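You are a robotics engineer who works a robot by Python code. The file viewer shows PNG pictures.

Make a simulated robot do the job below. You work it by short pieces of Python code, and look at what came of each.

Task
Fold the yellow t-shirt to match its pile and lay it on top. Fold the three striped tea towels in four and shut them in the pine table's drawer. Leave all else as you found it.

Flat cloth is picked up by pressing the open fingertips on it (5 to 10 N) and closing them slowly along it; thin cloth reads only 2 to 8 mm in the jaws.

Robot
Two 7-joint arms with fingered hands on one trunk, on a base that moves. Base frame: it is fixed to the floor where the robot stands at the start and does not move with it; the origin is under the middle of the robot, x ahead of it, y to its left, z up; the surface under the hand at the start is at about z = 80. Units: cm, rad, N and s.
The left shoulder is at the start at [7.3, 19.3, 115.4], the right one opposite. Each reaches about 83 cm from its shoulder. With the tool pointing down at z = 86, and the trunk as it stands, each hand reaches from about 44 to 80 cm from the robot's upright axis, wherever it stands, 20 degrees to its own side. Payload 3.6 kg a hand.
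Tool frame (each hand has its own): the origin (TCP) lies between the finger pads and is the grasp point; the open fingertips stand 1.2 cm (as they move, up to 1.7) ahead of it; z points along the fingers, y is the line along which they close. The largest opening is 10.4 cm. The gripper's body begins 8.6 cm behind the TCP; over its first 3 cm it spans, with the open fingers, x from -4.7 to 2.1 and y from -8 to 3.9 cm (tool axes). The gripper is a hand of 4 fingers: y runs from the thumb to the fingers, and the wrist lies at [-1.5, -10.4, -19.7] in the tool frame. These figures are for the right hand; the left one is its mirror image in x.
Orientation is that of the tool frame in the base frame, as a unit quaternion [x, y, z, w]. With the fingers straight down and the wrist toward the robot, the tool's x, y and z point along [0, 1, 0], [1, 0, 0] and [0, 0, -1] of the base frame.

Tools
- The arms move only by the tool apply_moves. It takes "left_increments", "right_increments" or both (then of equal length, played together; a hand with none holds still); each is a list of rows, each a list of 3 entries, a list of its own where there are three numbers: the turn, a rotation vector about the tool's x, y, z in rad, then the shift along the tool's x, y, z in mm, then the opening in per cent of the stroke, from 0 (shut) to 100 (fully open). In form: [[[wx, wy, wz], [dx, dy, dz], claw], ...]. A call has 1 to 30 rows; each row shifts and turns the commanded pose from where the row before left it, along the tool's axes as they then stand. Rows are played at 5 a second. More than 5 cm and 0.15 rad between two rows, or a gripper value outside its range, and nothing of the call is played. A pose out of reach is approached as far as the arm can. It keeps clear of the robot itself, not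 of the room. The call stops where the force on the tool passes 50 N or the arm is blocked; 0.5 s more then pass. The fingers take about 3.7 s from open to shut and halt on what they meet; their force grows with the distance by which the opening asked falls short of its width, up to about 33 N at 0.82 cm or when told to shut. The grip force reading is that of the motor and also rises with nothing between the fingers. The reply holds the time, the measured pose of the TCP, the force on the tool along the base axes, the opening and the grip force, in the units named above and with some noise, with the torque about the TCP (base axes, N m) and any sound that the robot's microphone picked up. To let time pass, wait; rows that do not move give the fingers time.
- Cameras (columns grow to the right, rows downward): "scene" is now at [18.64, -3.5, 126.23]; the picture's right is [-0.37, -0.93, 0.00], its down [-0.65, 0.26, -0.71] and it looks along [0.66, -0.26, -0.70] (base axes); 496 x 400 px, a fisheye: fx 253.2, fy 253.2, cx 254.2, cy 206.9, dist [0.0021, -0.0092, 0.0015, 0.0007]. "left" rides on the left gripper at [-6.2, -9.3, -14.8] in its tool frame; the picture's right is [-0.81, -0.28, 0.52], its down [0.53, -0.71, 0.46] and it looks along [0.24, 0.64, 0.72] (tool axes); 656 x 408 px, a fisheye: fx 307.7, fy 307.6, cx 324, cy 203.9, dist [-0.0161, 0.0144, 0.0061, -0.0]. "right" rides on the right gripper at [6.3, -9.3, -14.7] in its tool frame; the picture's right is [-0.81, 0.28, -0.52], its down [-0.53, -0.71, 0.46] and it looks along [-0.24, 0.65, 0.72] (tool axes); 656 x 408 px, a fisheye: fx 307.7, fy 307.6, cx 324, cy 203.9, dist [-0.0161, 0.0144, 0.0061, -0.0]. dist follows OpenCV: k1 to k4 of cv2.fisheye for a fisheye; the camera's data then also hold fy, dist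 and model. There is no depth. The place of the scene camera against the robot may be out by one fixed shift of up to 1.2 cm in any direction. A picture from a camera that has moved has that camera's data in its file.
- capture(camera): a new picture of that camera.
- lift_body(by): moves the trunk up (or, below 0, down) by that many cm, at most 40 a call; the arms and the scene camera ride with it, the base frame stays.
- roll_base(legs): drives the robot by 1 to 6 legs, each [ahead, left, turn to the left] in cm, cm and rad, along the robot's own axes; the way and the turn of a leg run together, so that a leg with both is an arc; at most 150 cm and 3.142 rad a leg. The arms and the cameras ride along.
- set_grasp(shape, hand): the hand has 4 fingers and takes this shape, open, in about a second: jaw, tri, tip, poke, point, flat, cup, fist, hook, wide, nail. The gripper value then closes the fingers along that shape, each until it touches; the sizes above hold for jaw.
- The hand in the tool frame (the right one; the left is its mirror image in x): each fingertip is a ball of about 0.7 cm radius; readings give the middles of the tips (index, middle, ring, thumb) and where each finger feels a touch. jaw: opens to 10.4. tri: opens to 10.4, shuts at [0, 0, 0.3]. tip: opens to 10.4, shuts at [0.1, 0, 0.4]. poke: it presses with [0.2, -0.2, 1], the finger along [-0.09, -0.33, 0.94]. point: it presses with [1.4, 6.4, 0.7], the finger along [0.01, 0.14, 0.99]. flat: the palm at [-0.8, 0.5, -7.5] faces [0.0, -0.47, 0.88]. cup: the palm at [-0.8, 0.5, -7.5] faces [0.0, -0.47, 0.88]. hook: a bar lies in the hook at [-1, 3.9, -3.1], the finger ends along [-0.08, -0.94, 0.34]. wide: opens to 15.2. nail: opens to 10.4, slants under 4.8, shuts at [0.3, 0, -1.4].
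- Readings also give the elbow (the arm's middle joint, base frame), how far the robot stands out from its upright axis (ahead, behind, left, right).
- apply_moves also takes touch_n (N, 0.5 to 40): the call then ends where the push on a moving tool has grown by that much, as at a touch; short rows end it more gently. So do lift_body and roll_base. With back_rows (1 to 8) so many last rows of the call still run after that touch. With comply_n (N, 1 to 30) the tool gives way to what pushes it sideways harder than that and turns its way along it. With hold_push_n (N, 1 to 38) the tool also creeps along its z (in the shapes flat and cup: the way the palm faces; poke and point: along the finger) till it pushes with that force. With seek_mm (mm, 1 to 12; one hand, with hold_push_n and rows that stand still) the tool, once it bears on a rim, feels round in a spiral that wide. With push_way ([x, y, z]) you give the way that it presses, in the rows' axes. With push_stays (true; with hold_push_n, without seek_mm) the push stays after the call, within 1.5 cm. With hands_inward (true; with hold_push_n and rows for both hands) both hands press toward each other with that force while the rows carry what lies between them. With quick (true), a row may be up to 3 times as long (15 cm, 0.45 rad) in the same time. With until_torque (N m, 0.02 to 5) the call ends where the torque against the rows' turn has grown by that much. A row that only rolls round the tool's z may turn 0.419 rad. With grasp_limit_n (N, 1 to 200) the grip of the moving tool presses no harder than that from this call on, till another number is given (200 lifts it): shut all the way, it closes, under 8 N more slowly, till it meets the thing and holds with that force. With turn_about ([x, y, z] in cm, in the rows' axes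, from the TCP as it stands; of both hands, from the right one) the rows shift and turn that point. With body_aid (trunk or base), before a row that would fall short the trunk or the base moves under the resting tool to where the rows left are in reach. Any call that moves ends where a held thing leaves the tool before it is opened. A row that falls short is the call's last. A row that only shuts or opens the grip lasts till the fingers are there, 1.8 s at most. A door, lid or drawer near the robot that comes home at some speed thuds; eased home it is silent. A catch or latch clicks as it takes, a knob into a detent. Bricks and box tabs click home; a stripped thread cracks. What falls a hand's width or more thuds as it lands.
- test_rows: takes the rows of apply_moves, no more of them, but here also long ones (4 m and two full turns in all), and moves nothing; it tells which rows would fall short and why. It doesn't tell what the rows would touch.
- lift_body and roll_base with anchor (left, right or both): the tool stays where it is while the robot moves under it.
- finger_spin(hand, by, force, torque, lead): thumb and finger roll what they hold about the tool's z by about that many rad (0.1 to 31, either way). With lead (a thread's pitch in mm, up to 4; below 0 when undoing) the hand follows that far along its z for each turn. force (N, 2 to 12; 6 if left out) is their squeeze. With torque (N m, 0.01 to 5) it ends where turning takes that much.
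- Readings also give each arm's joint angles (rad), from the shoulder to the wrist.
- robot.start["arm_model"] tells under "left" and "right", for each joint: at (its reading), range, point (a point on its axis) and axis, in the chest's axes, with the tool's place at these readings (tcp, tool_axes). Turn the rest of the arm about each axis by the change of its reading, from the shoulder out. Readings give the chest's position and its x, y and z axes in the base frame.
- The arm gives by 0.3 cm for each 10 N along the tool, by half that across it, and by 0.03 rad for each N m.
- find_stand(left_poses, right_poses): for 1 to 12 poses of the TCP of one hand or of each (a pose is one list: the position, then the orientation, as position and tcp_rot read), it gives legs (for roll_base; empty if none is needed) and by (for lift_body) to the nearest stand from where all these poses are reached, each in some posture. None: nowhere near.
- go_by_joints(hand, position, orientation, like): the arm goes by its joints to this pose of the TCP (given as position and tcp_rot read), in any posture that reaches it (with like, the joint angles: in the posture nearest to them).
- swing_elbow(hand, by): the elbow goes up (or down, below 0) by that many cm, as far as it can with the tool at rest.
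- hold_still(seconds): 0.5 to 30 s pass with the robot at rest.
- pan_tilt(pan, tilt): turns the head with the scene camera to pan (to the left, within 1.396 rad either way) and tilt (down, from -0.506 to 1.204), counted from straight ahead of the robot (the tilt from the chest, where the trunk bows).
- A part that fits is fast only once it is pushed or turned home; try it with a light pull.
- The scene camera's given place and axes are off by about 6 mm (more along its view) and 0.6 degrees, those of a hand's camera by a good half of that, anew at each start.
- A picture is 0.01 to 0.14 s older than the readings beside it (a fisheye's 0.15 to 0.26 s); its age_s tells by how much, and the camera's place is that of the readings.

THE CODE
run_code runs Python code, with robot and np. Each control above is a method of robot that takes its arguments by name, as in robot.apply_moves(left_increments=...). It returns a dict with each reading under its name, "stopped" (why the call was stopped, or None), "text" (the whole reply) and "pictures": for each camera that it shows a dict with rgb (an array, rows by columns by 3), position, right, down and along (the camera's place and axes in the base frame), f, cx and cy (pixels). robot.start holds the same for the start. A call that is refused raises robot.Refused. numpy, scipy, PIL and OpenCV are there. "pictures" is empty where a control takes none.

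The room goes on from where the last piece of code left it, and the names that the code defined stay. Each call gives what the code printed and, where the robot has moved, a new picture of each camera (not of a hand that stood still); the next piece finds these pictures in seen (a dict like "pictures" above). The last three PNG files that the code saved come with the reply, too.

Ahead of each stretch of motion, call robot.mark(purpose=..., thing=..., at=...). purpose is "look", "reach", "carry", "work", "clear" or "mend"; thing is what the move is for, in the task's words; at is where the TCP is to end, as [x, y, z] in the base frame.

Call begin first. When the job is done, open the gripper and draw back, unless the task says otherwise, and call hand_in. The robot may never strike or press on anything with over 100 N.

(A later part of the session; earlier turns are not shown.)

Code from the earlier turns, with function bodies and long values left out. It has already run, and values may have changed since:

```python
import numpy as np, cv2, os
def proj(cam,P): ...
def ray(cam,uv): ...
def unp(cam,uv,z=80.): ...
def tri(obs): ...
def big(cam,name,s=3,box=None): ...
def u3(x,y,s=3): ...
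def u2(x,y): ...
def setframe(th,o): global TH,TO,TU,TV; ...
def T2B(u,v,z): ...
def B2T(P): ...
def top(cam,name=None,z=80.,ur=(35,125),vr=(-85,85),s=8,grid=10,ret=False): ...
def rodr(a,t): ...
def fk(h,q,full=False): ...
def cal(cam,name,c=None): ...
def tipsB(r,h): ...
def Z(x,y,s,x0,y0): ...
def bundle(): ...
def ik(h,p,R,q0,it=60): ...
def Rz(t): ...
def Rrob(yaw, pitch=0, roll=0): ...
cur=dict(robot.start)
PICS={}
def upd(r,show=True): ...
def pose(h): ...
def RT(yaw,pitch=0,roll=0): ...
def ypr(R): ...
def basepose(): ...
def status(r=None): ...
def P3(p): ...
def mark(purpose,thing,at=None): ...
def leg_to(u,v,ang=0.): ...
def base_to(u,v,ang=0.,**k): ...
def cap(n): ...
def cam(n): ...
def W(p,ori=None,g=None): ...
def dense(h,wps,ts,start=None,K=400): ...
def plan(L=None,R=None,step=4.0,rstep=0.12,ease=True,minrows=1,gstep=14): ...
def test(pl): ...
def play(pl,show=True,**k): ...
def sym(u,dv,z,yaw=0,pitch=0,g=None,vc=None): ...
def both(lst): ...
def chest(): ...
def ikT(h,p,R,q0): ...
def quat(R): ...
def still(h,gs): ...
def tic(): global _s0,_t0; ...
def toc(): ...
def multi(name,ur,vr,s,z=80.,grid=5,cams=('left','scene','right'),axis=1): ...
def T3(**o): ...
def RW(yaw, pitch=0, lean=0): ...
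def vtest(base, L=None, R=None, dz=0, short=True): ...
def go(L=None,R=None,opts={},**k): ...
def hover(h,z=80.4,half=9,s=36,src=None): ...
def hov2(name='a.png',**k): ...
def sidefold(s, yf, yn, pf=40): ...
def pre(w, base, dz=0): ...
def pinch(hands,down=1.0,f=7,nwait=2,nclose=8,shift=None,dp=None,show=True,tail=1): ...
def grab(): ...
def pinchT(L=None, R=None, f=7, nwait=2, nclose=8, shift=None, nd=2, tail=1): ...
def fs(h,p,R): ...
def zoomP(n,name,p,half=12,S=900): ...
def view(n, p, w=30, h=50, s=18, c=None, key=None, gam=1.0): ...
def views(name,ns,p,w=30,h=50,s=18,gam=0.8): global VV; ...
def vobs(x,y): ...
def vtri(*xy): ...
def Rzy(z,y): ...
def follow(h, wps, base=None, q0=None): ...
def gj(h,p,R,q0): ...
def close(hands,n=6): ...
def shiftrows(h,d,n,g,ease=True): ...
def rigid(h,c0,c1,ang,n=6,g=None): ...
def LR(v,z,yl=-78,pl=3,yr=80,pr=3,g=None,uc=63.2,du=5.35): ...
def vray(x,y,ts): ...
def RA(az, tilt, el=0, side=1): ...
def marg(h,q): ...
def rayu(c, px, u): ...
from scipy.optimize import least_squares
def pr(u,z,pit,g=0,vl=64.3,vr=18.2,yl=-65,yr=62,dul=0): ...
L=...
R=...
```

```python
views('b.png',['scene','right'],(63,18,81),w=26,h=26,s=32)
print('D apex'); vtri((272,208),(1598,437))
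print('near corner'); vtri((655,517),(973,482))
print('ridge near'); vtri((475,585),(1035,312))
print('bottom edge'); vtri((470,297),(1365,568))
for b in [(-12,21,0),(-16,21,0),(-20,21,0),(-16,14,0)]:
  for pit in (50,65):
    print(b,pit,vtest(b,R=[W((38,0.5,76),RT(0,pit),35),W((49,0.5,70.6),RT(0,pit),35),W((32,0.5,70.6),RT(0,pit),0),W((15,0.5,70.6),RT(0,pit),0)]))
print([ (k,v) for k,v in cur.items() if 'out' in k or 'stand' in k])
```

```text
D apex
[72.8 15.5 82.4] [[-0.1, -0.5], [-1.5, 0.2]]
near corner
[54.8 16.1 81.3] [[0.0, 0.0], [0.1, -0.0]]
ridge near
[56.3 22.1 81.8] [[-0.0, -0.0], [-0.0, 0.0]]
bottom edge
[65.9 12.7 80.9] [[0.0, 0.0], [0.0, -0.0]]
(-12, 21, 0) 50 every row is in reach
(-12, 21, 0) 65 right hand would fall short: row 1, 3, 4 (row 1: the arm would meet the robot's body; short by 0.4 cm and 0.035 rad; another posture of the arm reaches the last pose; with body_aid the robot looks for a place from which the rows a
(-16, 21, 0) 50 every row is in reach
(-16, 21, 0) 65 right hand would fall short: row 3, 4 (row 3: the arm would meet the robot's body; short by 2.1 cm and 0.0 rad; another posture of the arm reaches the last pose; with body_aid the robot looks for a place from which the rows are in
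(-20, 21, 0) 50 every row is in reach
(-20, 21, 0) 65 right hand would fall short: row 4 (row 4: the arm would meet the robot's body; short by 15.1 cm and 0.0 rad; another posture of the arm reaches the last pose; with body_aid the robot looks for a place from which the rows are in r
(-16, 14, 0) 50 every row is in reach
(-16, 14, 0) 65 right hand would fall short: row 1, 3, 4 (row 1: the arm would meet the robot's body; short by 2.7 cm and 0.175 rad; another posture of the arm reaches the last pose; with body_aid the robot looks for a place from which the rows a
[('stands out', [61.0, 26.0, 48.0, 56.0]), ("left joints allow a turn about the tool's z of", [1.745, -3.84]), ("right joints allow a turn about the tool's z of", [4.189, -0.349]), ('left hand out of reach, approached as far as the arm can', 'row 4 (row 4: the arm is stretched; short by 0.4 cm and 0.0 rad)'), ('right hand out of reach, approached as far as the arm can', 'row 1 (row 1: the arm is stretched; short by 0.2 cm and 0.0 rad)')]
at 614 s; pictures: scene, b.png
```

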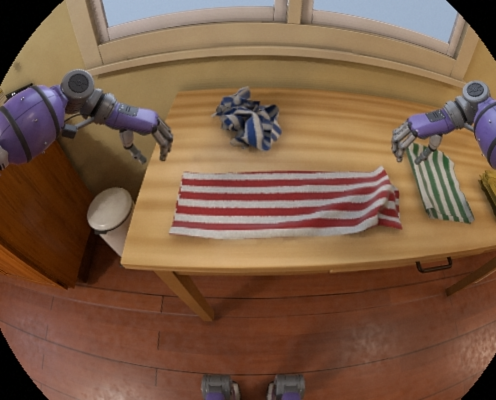

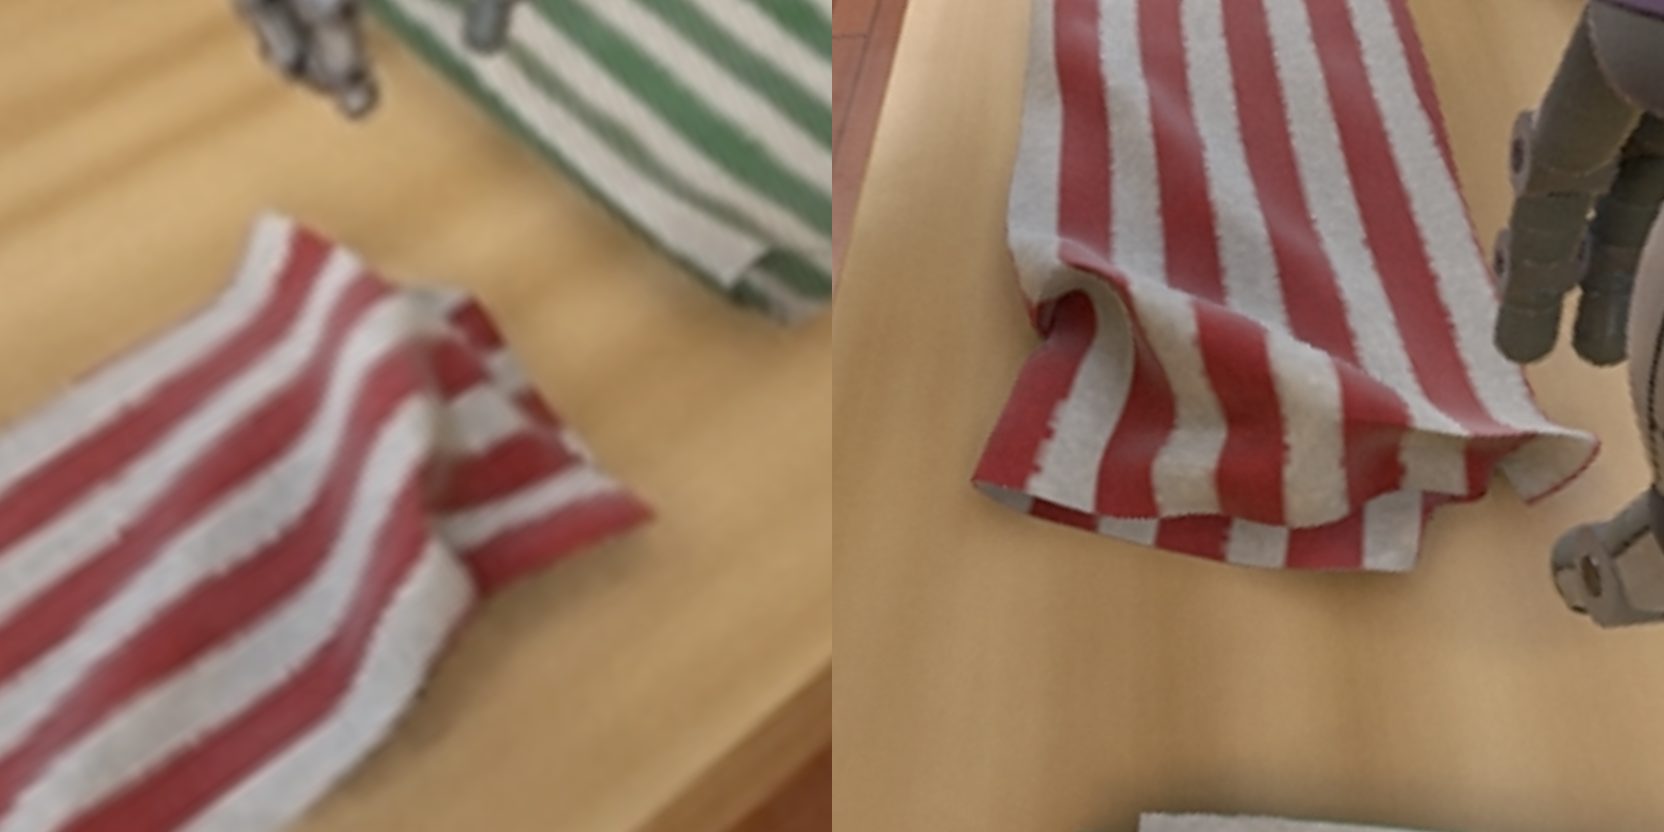

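```python
for b in [(-16,28,0),(-20,28,0),(-16,34,0),(-22,24,0)]:
  for pit,dz in ((60,0),(70,0),(70,-12),(80,-12)):
    ws=[W((38,0.5,75),RT(0,pit),35),W((49,0.5,70.6),RT(0,pit),35),W((32,0.5,70.6),RT(0,pit),0),W((17,0.5,70.6),RT(0,pit),0)]
    print(b,pit,dz,vtest(b,R=ws,dz=dz)[:150], follow('right',ws,base=b) if dz==0 else '')
```

```text
(-16, 28, 0) 60 0 every row is in reach (np.float64(0.001), array([-0.12, -0.15,  0.47,  1.66,  2.54, -0.85, -2.48]), [[-25.0, 12.0, 89.0], [-5.0, -1.0, 71.0]])
(-16, 28, 0) 70 0 every row is in reach (np.float64(0.001), array([-0.06, -0.08,  0.41,  1.46,  2.77, -1.07, -2.68]), [[-23.0, 10.0, 87.0], [-5.0, -1.0, 68.0]])
(-16, 28, 0) 70 -12 every row is in reach 
(-16, 28, 0) 80 -12 right hand would fall short: row 4 (row 4: the arm would meet the robot's body; short by 5.6 cm and 0.0 rad; another posture of the arm reaches the la 
(-20, 28, 0) 60 0 every row is in reach (np.float64(0.001), array([-0.01, -0.16,  0.48,  1.64,  2.45, -0.8 , -2.43]), [[-26.0, 12.0, 87.0], [-5.0, -1.0, 71.0]])
(-20, 28, 0) 70 0 right hand would fall short: row 2 (row 2: the arm is stretched; short by 2.6 cm and 0.0 rad; another posture of the arm reaches the last pose; with b (np.float64(0.064), array([ 0.11, -0.21,  0.61,  1.43,  2.47, -1.1 , -2.5 ]), [[-22.0, 13.0, 86.0], [-5.0, -1.0, 68.0]])
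(-20, 28, 0) 70 -12 every row is in reach 
(-20, 28, 0) 80 -12 right hand would fall short: row 4 (row 4: the arm would meet the robot's body; short by 1.6 cm and 0.0 rad; another posture of the arm reaches the la 
(-16, 34, 0) 60 0 every row is in reach (np.float64(0.001), array([-0.12,  0.05,  0.45,  1.58,  2.74, -0.84, -2.51]), [[-25.0, 12.0, 89.0], [-5.0, -1.0, 71.0]])
(-16, 34, 0) 70 0 right hand would fall short: row 2 (row 2: the arm is stretched; short by 1.3 cm and 0.0 rad; another posture of the arm reaches the last pose; with b (np.float64(0.273), array([ 0.58,  0.31,  0.44,  0.06,  2.78, -1.91, -2.8 ]), [[-4.0, 4.0, 86.0], [-3.0, -5.0, 58.0]])
(-16, 34, 0) 70 -12 every row is in reach 
(-16, 34, 0) 80 -12 every row is in reach 
(-22, 24, 0) 60 0 every row is in reach (np.float64(0.001), array([-0.04, -0.1 ,  0.27,  1.65,  2.69, -0.67, -2.68]), [[-28.0, 7.0, 87.0], [-5.0, -1.0, 71.0]])
(-22, 24, 0) 70 0 right hand would fall short: row 2, 3, 4 (row 2: joint 7 at its end (1 is at the shoulder); short by 3.5 cm and 0.0 rad; another posture of the arm re (np.float64(0.087), array([ 0.19, -0.36,  0.7 ,  1.45,  2.29, -1.13, -2.48]), [[-22.0, 14.0, 86.0], [-5.0, -1.0, 68.0]])
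(-22, 24, 0) 70 -12 every row is in reach 
(-22, 24, 0) 80 -12 right hand would fall short: row 4 (row 4: the arm would meet the robot's body; short by 8.3 cm and 0.0 rad; another posture of the arm reaches the la
at 614 s; pictures: scene
```

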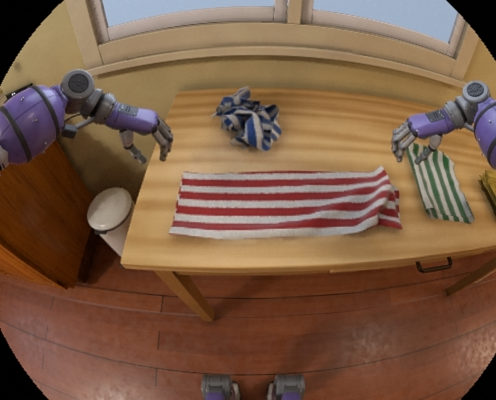

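```python
tic()
mark('reach',"the pine table's drawer, its bar handle",(48.8,0.5,70.6))
r=base_to(-15,28,0.)
print(r['stopped']); status()
r=go(R=[W((38,-4,82),RT(40,30),35),W((39.5,0.5,74),RT(0,62),30)])
toc()
```

```text
L [42.4 48.6 88. ] ypr [-79.   3.  -0.] w 3.01 gf 0.0 F [-0.1  0.3  0.1] q [1.87, 0.9, -1.48, 1.31, 2.09, -1.11, -1.15] elb [ 14.  69. 111.]
  R [42.1 -9.5 89. ] ypr [83.  3. -0.] w 3.88 gf 0.1 F [-1.1 -0.6  0.3] q [1.66, 0.87, -0.91, 0.85, 1.86, -1.61, -1.54] elb [ 14. -15. 108.]
  base [-14.335  26.873   0.   ] t 616.6 chest [ -8.5  26.9 116.1]
None
  L [42.4 48.6 88. ] ypr [-79.   3.  -0.] w 3.01 gf 0.0 F [-0.1  0.3  0.1] q [1.87, 0.9, -1.48, 1.31, 2.09, -1.11, -1.15] elb [ 14.  69. 111.]
  R [42.1 -9.5 89. ] ypr [83.  3. -0.] w 3.88 gf 0.1 F [-1.1 -0.6  0.3] q [1.66, 0.87, -0.91, 0.85, 1.86, -1.61, -1.54] elb [ 14. -15. 108.]
  base [-14.335  26.873   0.   ] t 616.6 chest [ -8.5  26.9 116.1]
  L [42.3 48.5 88. ] ypr [-79.   3.  -0.] w 3.01 gf 0.0 F [-0.4  0.2  0.1] q [1.87, 0.9, -1.48, 1.31, 2.09, -1.11, -1.16] elb [ 14.  69. 111.]
  R [39.4  0.4 74. ] ypr [ 0. 62. -0.] w 3.14 gf 0.1 F [-0.7 -0.1  0.5] q [0.38, -0.06, 0.35, 1.47, 2.4, -0.54, -2.42] elb [-8.  8. 84.]
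  base [-14.365  26.84    0.   ] t 620.2 chest [ -8.6  26.8 116.1]
wall 5 s for sim 6.3 s; now 11:45
at 620 s; pictures: scene, right, left
```

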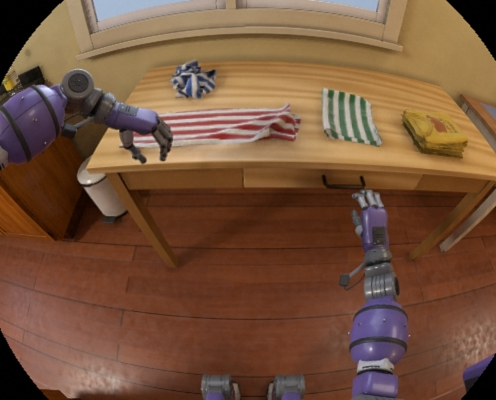

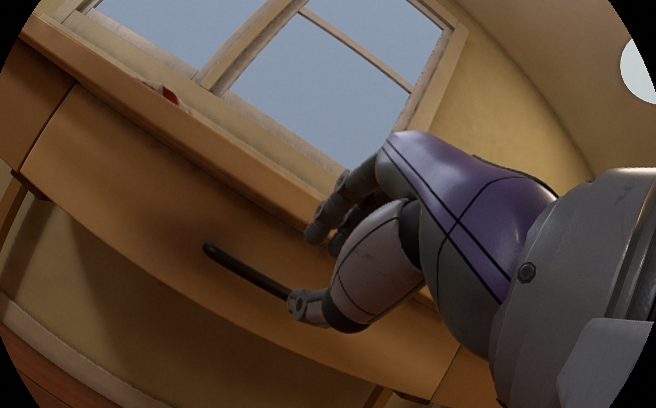

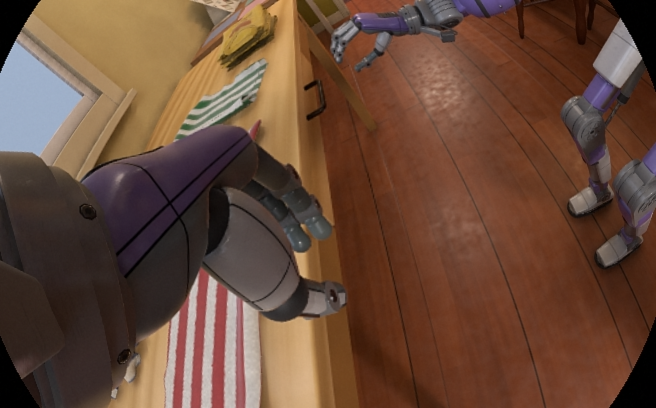

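```python
grab()
PICS['left']=robot.capture(camera='left')['pictures']['left']
views('b.png',['left','scene','right'],(48.5,0.5,72),w=24,h=22,s=26)
for n in ['left','scene','right']: print(n,B2T(np.array(cam(n)['position'])).round(1))
```

```text
left [ 34.3  57.  102.1]
scene [  3.9  26.5 123.7]
right [22.2  6.4 73.1]
at 620 s; pictures: b.png
```

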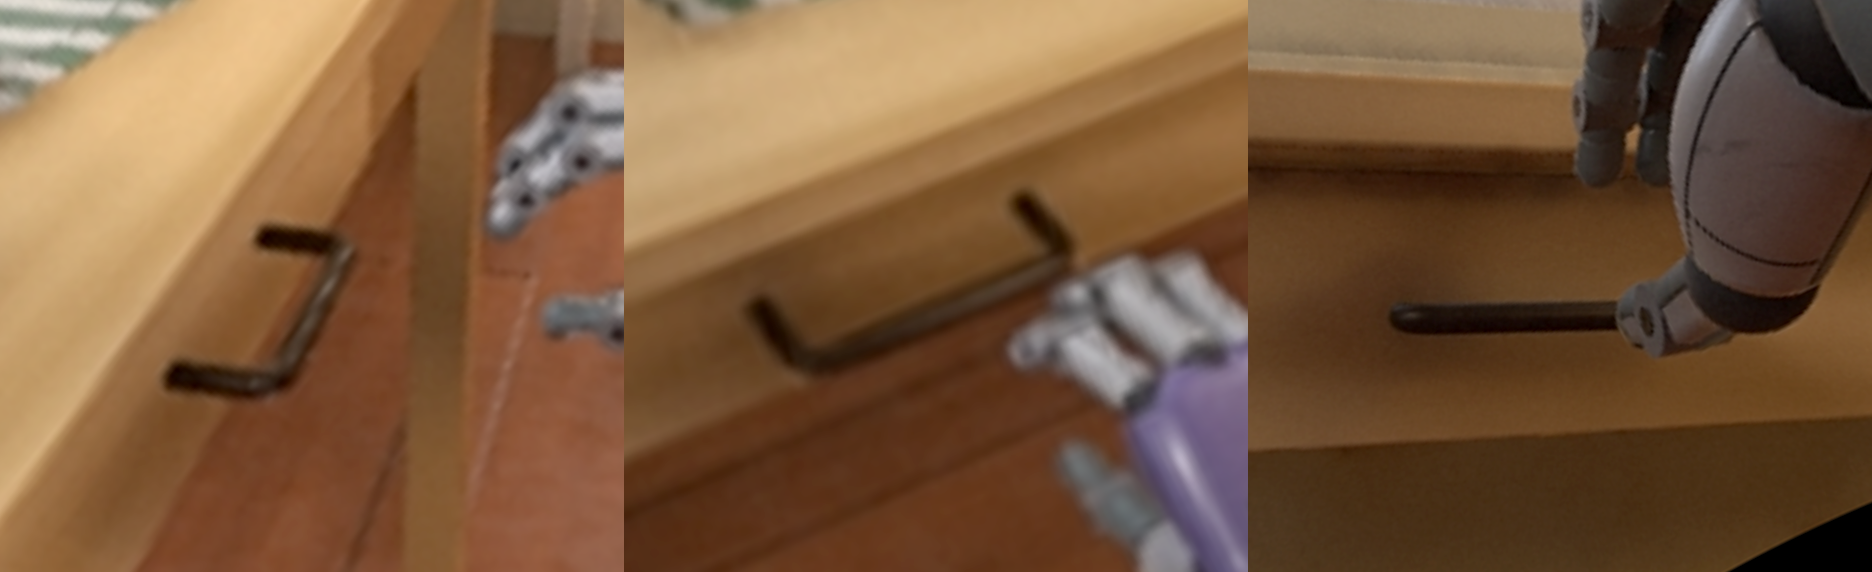

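```python
views('b.png',['left','scene','right'],(48.5,0.5,72),w=24,h=22,s=26)
print('bar left corner'); vtri((278,382),(805,362),(1408,318))
print('bar right corner'); vtri((348,245),(1068,250))
print('post left root'); vtri((170,376),(755,303))
print('post right root'); vtri((259,235),(1018,198))
def vray(x,y,u):
    c,uv=vobs(x,y); return rayu(c,uv,u)
for y in (68,85,140,168): print('edge',y,vray(1400,y,48.3),vray(1400,y,51))
print('front bottom',vray(1400,441,51))
print('drawer corners', rayu(cam('right'),(80,83),51),rayu(cam('right'),(20,172),51),rayu(cam('right'),(430,399),51))
print(cur['stands out'])
```

```text
bar left corner
[48.3  6.2 70.9] [[0.0, 0.3], [0.2, 0.1], [0.2, -0.7]]
bar right corner
[48.5 -5.6 70.9] [[-0.2, -0.0], [-0.0, 0.1]]
post left root
[52.3  6.5 70.8] [[0.1, 0.0], [0.0, -0.1]]
post right root
[52.3 -5.6 70.8] [[0.2, 0.1], [0.0, -0.2]]
edge 68 [ 6.4 79.9] [ 6.4 80.6]
edge 85 [ 6.4 79.3] [ 6.4 79.9]
edge 140 [ 6.4 77.3] [ 6.4 77.7]
edge 168 [ 6.4 76.3] [ 6.5 76.6]
front bottom [ 6.6 65.7]
drawer corners [27.7 76.6] [27.9 65.6] [-27.2  65.8]
[62.0, 26.0, 48.0, 34.0]
at 620 s; pictures: b.png
```

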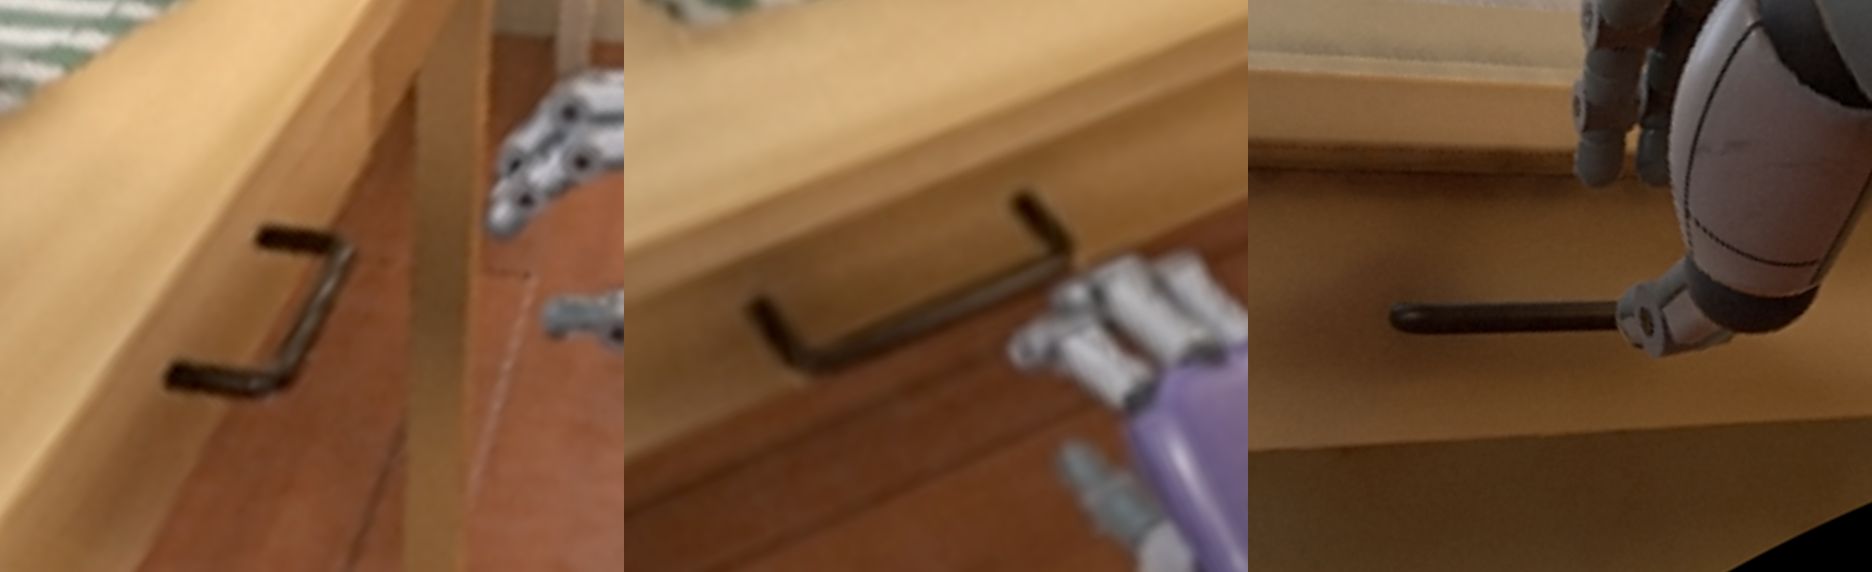

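```python
views('c.png',['left'],(37,1,76),w=20,h=18,s=45)
def rayv(c,px,v):
    f=lambda x: np.ravel(proj(c,T2B(np.array(x[0]),np.array(v),np.array(x[1])))-np.array(px))
    return least_squares(f,[45,75]).x.round(1)
print(B2T(tipsB(cur,'right')).round(1))
```

```text
[[40.8  1.  75.7]
 [40.9 -0.7 75.9]
 [40.5 -2.3 76. ]
 [38.6  0.4 71.7]]
at 620 s; pictures: c.png
```

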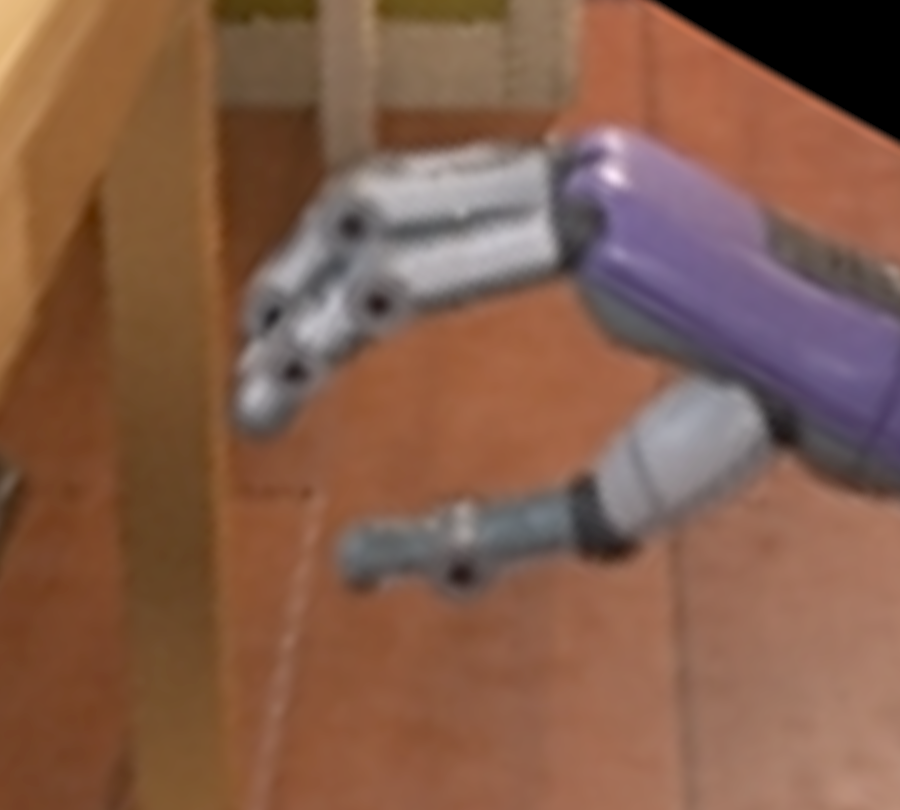

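```python
tic()
r=go(R=[W((44,0.9,71.2),RT(0,72),30),W((49.1,1.0,70.7),RT(0,74),30)],step=2.2)
print(B2T(tipsB(cur,'right')).round(1), cur['right_touch'])
toc()
```

```text
L [42.3 48.5 88. ] ypr [-79.   3.  -0.] w 3.01 gf 0.1 F [-0.2  0.2  0.1] q [1.87, 0.9, -1.48, 1.31, 2.09, -1.11, -1.16] elb [ 14.  69. 111.]
  R [49.1  1.  70.8] ypr [ 0. 74. -0.] w 3.14 gf 0.1 F [-1.1 -0.1  0.4] q [0.99, 0.05, 0.59, 0.32, 2.5, -1.2, -2.9] elb [10.  4. 89.]
  base [-14.378  26.846   0.   ] t 621.9 chest [ -8.6  26.9 116.2]
[[50.1  1.6 72.8]
 [50.1 -0.1 73. ]
 [49.7 -1.7 73. ]
 [48.8  1.  68.5]] [[0.93, 1.11, 1.02], [-0.7, 1.29, 1.05], None, [0.4, -0.72, 1.04]]
wall 2 s for sim 1.7 s; now 11:46
at 622 s; pictures: scene, right
```

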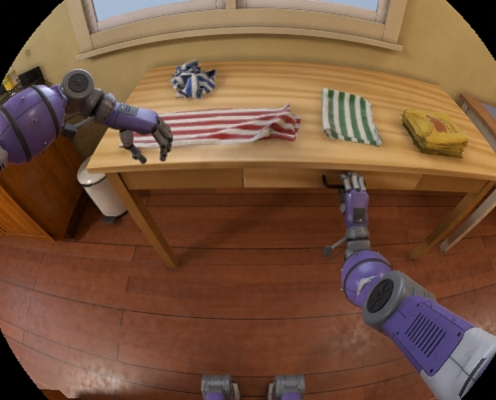

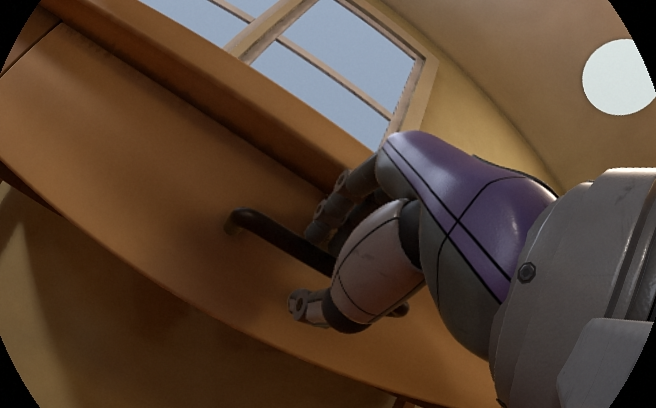

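```python
grab()
PICS['left']=robot.capture(camera='left')['pictures']['left']
views('b.png',['left','scene','right'],(48.5,0.5,72),w=16,h=16,s=38)
```

```text
at 622 s; pictures: b.png
```

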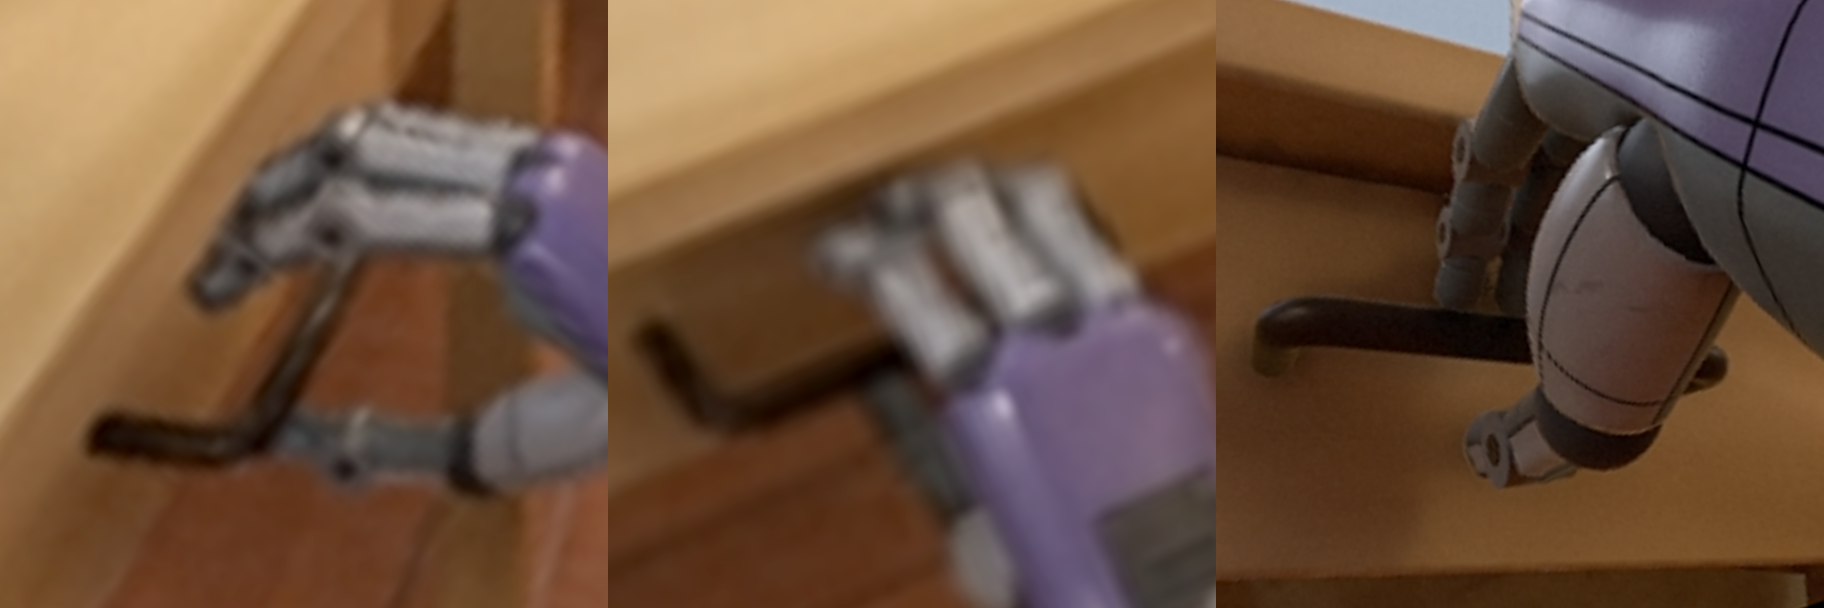

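```python
tic()
r=play(still('right',[15,0,0]),grasp_limit_n=25)
print(cur['right_touch'])
mark('work',"the pine table's drawer: pull it open",(21,1,70.7))
pl=plan(R=[W((46,1,70.75),RT(0,73),0),W((36,1,70.7),RT(0,68),0),W((21,1,70.7),RT(0,66),0)],step=2.0)
print(robot.test_rows(**pl)['text'][:200])
if cur['right_finger_force']>8:
    r=play(pl,comply_n=12); print(r['text'][-600:])
toc()
```

```text
L [42.4 48.4 88. ] ypr [-79.   3.  -0.] w 3.01 gf 0.0 F [-0.4  0.2  0. ] q [1.87, 0.9, -1.48, 1.31, 2.09, -1.11, -1.16] elb [ 14.  69. 111.]
  R [49.3  1.  70.6] ypr [ 0. 74. -1.] w 0.04 gf 24.3 F [ 6.8 -0.9 -1.2] q [1.0, 0.05, 0.59, 0.31, 2.5, -1.2, -2.91] elb [10.  4. 89.]
  base [-14.356  26.844   0.   ] t 624.2 chest [ -8.5  26.8 116.1]
[[0.71, 0.55, -1.11], None, [-2.86, 0.36, -0.7], [0.12, -0.39, -0.56]]
every row is in reach
right fingertips at the last pose, as now bent (base frame): [[20.5, -5.8, 70.7], [19.8, -7.2, 70.6], [19.2, -8.9, 70.7], [19.9, -6.2, 70.0]]
STOPPED: stopped in row 12 (right hand): the arm was blocked (hand on something outside); the commanded pose is now the measured one
  L [42.4 48.4 88. ] ypr [-79.   3.  -0.] w 3.01 gf 0.0 F [0.1 0.1 0.3] q [1.87, 0.9, -1.48, 1.31, 2.09, -1.11, -1.16] elb [ 14.  69. 111.]
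  R [32.   1.1 70.2] ypr [-0. 68.  0.] w 0.0 gf 24.9 F [-3.  -0.2 -8.5] q [0.24, -0.05, 0.34, 1.34, 2.71, -0.84, -2.71] elb [-13.   8.  84.]
  base [-14.378  26.846   0.   ] t 627.5 chest [ -8.5  26.8 116.1]
 -2.31]]
right_joint angles: [0.243, -0.049, 0.339, 1.34, 2.714, -0.841, -2.707]
right_elbow: [-8.9, 12.0, 84.3]
right joints allow a turn about the tool's z of: [0.0, -5.585]
trunk travel left (down, up): [-38.5, 15.2]
robot x, y, heading: [-4.15, 30.17, -0.355]
stands out: [62.0, 26.0, 48.0, 33.0]
chest position: [1.32, 28.13, 116.11]
chest axes: [[0.817, -0.3017, -0.4914], [0.3465, 0.9381, 0.0002], [0.4609, -0.1704, 0.8709]]
head pan, tilt: [0.0, 0.949]
stops so far: 1
stopped in row 12 (right hand): the arm was blocked (hand on something outside); the commanded pose is now the measured one
wall 7 s for sim 5.6 s; now 11:46
at 628 s; pictures: scene, right
```

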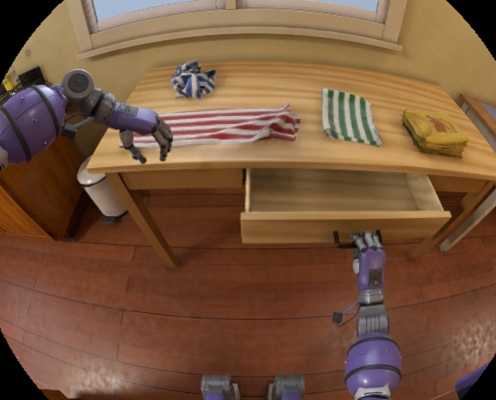

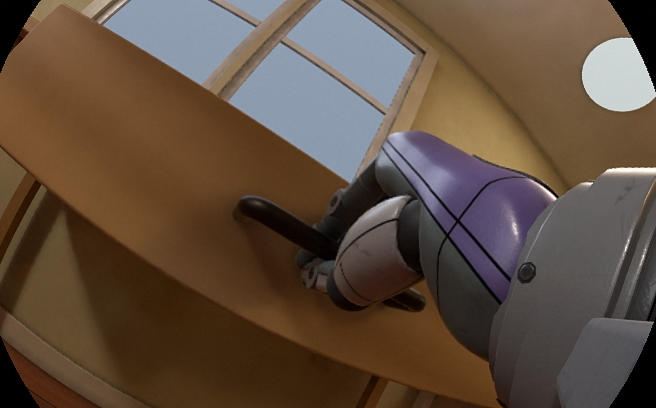

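```python
print(r['text'][:2500])
grab()
PICS['left']=robot.capture(camera='left')['pictures']['left']
big(PICS['scene'],'a.png',5,(220,130,496,280))
big(PICS['left'],'b.png',4,(230,0,500,220))
```

```text
time_s: 627.5
left_position: [56.57, 30.68, 87.99]
left_tcp_rot: [0.996, -0.085, -0.002, 0.023]
left_contact_force: [0.1, 0.1, 0.3]
left_ft_torque: [0.01, 0.0, 0.0]
left_gripper_width: 3.01
left_finger_force: 0.0
left_shape: jaw
left_fingertips: [[-0.58, 2.2, 0.37], [1.1, 2.19, 0.48], [2.78, 2.24, 0.05], [0.05, -2.34, 0.26]]
left_joint angles: [1.868, 0.897, -1.48, 1.314, 2.087, -1.112, -1.155]
left_elbow: [37.4, 59.4, 110.7]
right_position: [30.36, -10.11, 70.25]
right_tcp_rot: [0.68, 0.473, 0.321, 0.459]
right_contact_force: [-2.9, 0.9, -8.5]
right_ft_torque: [-0.02, -0.06, -0.02]
right_gripper_width: 0.0
right_finger_force: 24.9
right_shape: jaw
right_fingertips: [[0.65, 0.2, 0.31], [-1.14, 0.11, 0.04], [-2.73, -0.22, -0.17], [-0.16, -0.35, 0.07]]
right_touch: [-, -, -, [0.02, -0.82, -2.31]]
right_joint angles: [0.243, -0.049, 0.339, 1.34, 2.714, -0.841, -2.707]
right_elbow: [-8.9, 12.0, 84.3]
right joints allow a turn about the tool's z of: [0.0, -5.585]
trunk travel left (down, up): [-38.5, 15.2]
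robot x, y, heading: [-4.15, 30.17, -0.355]
stands out: [62.0, 26.0, 48.0, 33.0]
chest position: [1.32, 28.13, 116.11]
chest axes: [[0.817, -0.3017, -0.4914], [0.3465, 0.9381, 0.0002], [0.4609, -0.1704, 0.8709]]
head pan, tilt: [0.0, 0.949]
stops so far: 1
stopped in row 12 (right hand): the arm was blocked (hand on something outside); the commanded pose is now the measured one
at 628 s; pictures: a.png, b.png
```

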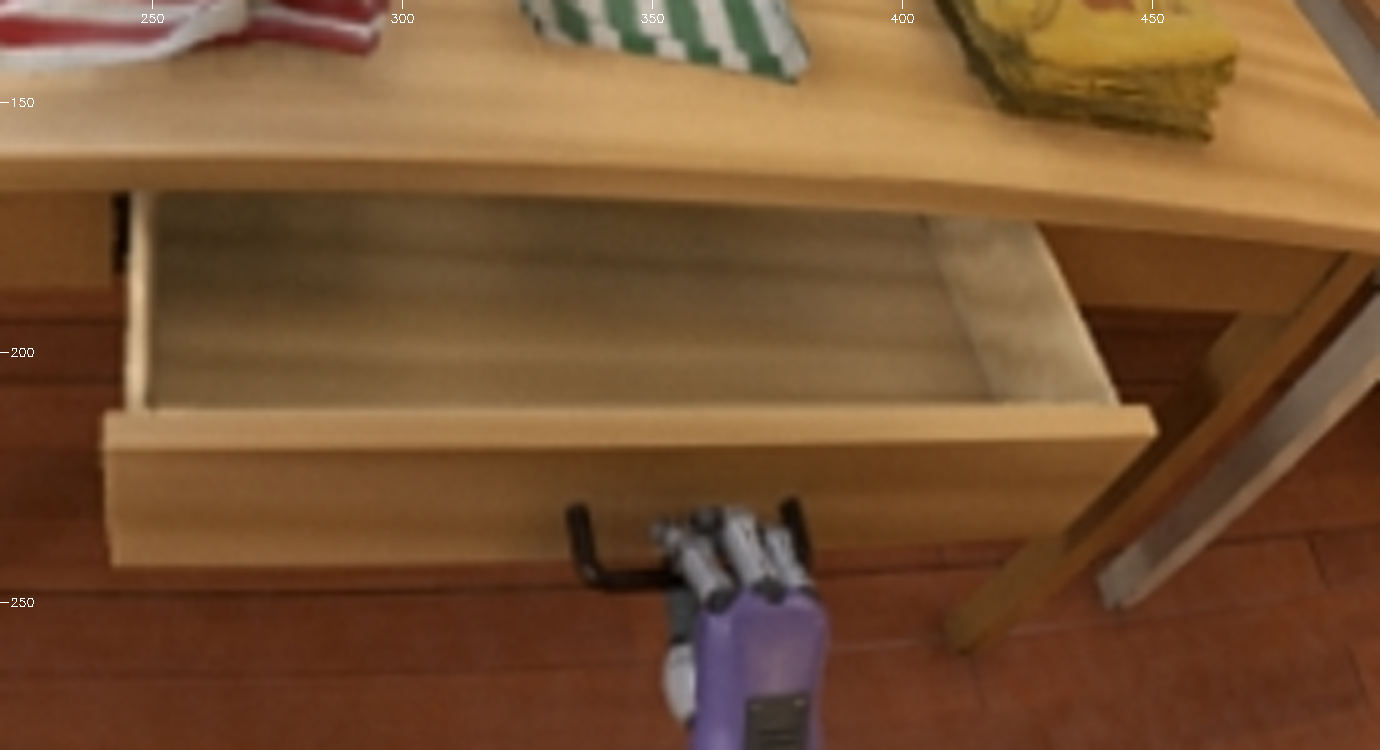

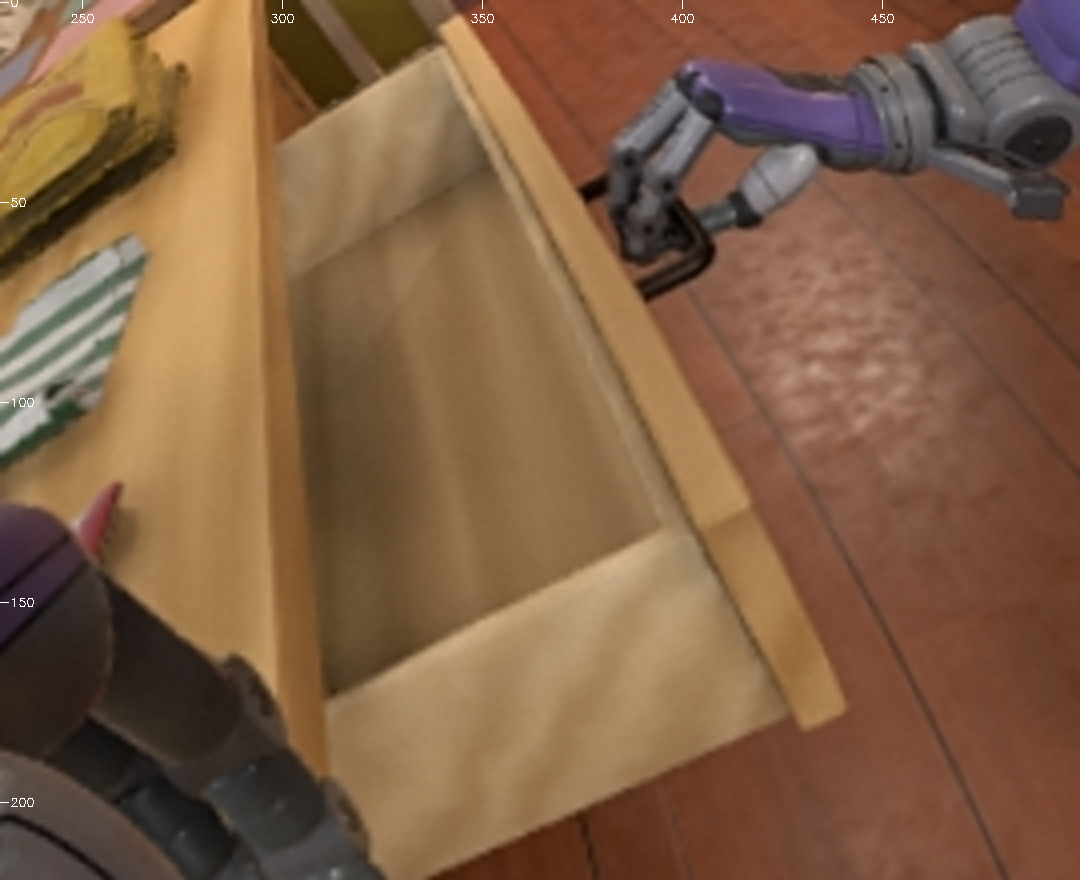

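```python
tic()
mark('work',"the pine table's drawer: pull it open",(16,1,70.4))
pl=plan(R=[W((28,1,70.3),RT(0,65),0),W((16,1,70.3),RT(0,58),0)],step=2.0)
print(robot.test_rows(**pl)['text'][:200])
r=play(pl,touch_n=14); print(cur['right_touch'], cur['right_fingertips'])
toc()
```

```text
every row is in reach
right fingertips at the last pose, as now bent (base frame): [[16.0, -4.2, 70.6], [15.2, -5.7, 70.6], [14.2, -7.1, 70.4], [15.3, -4.7, 70.2]]
  L [42.4 48.5 88. ] ypr [-79.   3.  -0.] w 3.01 gf 0.0 F [-0.1  0.5  0.2] q [1.87, 0.9, -1.48, 1.31, 2.09, -1.11, -1.15] elb [ 14.  69. 111.]
  R [16.5  1.1 70.4] ypr [ 0. 58.  0.] w 0.0 gf 25.3 F [ 7.4  2.5 -2.6] q [-0.25, -0.02, 0.28, 1.7, 2.84, -0.77, -2.71] elb [-26.   7.  91.]
  base [-14.369  26.85    0.   ] t 634.4 chest [ -8.5  26.9 116.1]
[[0.58, 0.48, -1.19], None, [-2.85, 0.31, -0.87], [0.09, -0.52, -0.58]] [[0.53, 0.25, 0.31], [-1.17, -0.07, 0.14], [-2.68, 0.06, 0.01], [-0.07, -0.62, 0.22]]
wall 9 s for sim 6.9 s; now 11:47
at 634 s; pictures: scene, right
```

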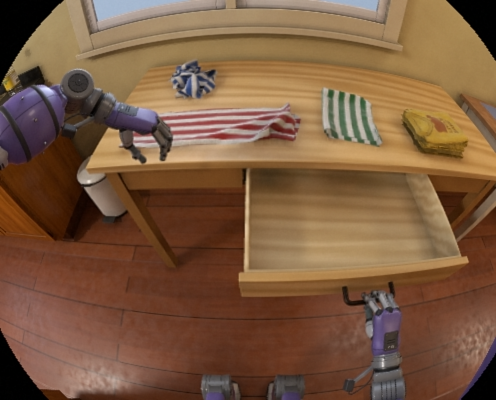

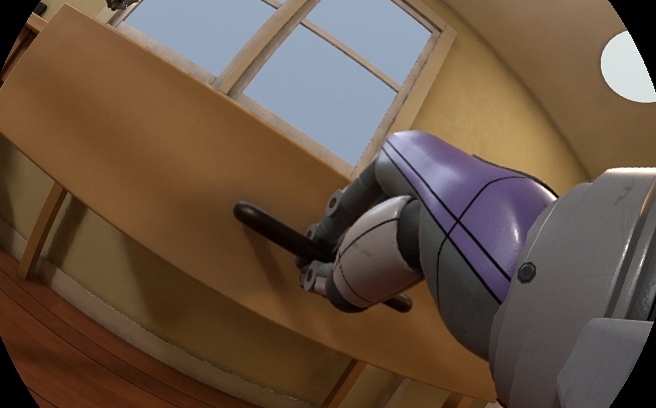

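```python
grab()
PICS['left']=robot.capture(camera='left')['pictures']['left']
multi('a.png',(12,52),(-34,34),11,z=75.6,cams=('left','scene'),axis=0)
multi('b.png',(12,62),(-34,34),10,z=67.0,cams=('left','scene'),axis=0)
def lr(v,z,g=None,ul=57.7,ur=68.7,pl=3,pr=3,yl=-88,yr=88): return W((ul,v,z),RT(yl,pl),g),W((ur,v,z),RT(yr,pr),g)
for b in [(2,40,0),(4,45,0),(6,47,0)]:
    print(b,vtest(b,**both([lr(38,90,65),lr(38,81,65),lr(38,98,0),lr(38,112,0)])))
```

```text
(2, 40, 0) right hand would fall short: row 2, 3, 4 (row 2: joint 5 at its end (1 is at the shoulder); short by 7.9 cm and 0.0 rad; no clear posture reaches the last pose from here; it does with the base 10.0 cm ahead and 0.0 to the left; it
(4, 45, 0) every row is in reach
(6, 47, 0) every row is in reach
at 634 s; pictures: scene, a.png, b.png
```

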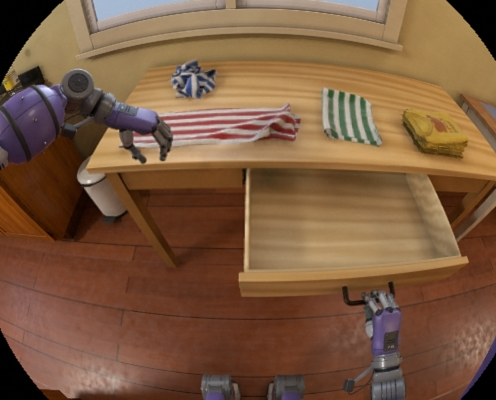

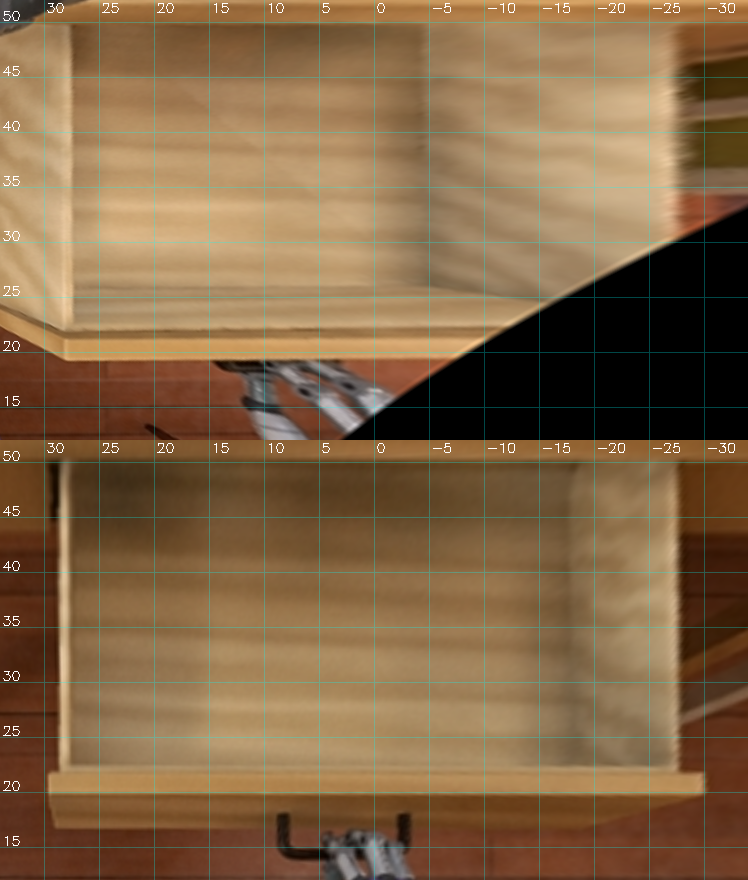

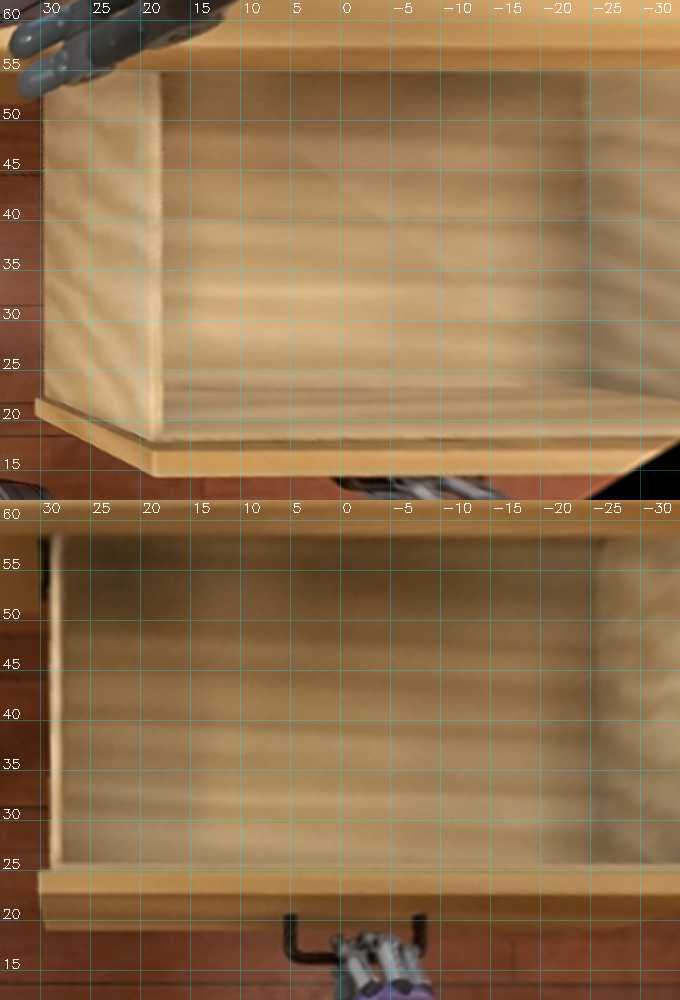

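```python
tic()
mark('clear',"the pine table's drawer: let go of the bar",(13,1,74))
r=play(still('right',[18,32]),grasp_limit_n=12,show=False)
b=(5,46.5,0)
Lh,Rh=lr(38,90,65)
Lp,Rp=pre(Lh,b),pre(Rh,b)
print(Lp[0].round(1),Rp[0].round(1))
pl=plan(R=[W((13.3,1,72),RT(0,56),34),W((13.5,1,82),RT(10,40),40),W((28,6,91),RT(50,15),55),Rp],
        L=[W((42.3,48.4,88),RT(-79,3),30),W((42,46,89),RT(-80,3),35),W((40,34,91),RT(-85,3),55),Lp])
print(len(pl['left_increments']),robot.test_rows(**pl)['text'][:400])
```

```text
[38.3 18.3 90. ] [49.3 18.3 90. ]
18 right hand would fall short: row 6, 7, 8, 9, 12, 13, 14, 15, 16, 17 (row 6: joint 4 at its end (1 is at the shoulder); short by 1.0 cm and 0.052 rad; another posture of the arm reaches the last pose; with body_aid the robot looks for a place from which the rows are in reach)
left fingertips at the last pose, as now bent (base frame): [[41.1, 2.0, 89.7], [42.7, 1.4, 89.7], [44.3, 0.8, 90.1], [43.1,
at 637 s; pictures: scene, right
```

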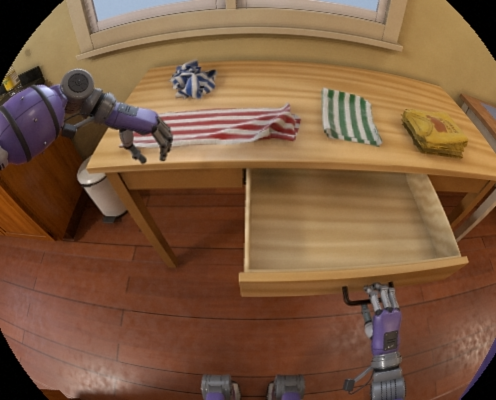

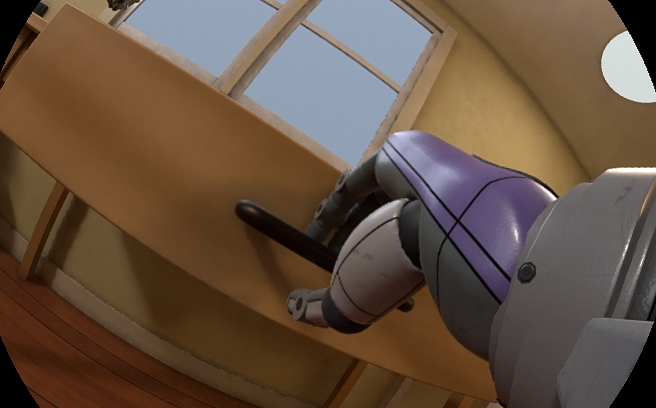

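```python
Lw=[W((42.3,48.4,88),RT(-79,3),30),W((42.2,47.5,88.5),RT(-80,3),33),W((41.5,41,90),RT(-82,3),42),W((39.5,28,91),RT(-86,3),55),Lp]
for mid in [(W((27,2,87),RT(15,45),45),W((42,9,91),RT(60,14),58)),(W((28,1,86),RT(5,50),45),W((43,6,91),RT(50,22),58)),(W((28,-1,86),RT(30,42),45),W((41,7,90),RT(70,10),58))]:
    Rw=[W((13.3,1,72),RT(0,57),34),W((14,1,80.5),RT(0,58),38),*mid,Rp]
    pl=plan(R=Rw,L=Lw); print(len(pl['left_increments']),robot.test_rows(**pl)['text'].split('\n')[0][:300]); print(follow('right',Rw))
```

```text
21 every row is in reach
(np.float64(0.001), array([ 2.07,  0.39, -1.82,  0.8 ,  2.44, -1.15, -1.36]), [[23.0, -2.0, 114.0], [50.0, 7.0, 109.0]])
22 every row is in reach
(np.float64(0.001), array([ 2.13,  0.37, -1.99,  0.8 ,  2.6 , -1.11, -1.41]), [[23.0, -1.0, 115.0], [50.0, 7.0, 109.0]])
20 every row is in reach
(np.float64(0.001), array([ 1.8 ,  0.35, -1.06,  0.8 ,  1.74, -1.39, -1.21]), [[23.0, -1.0, 108.0], [50.0, 7.0, 109.0]])
at 637 s; pictures: scene
```

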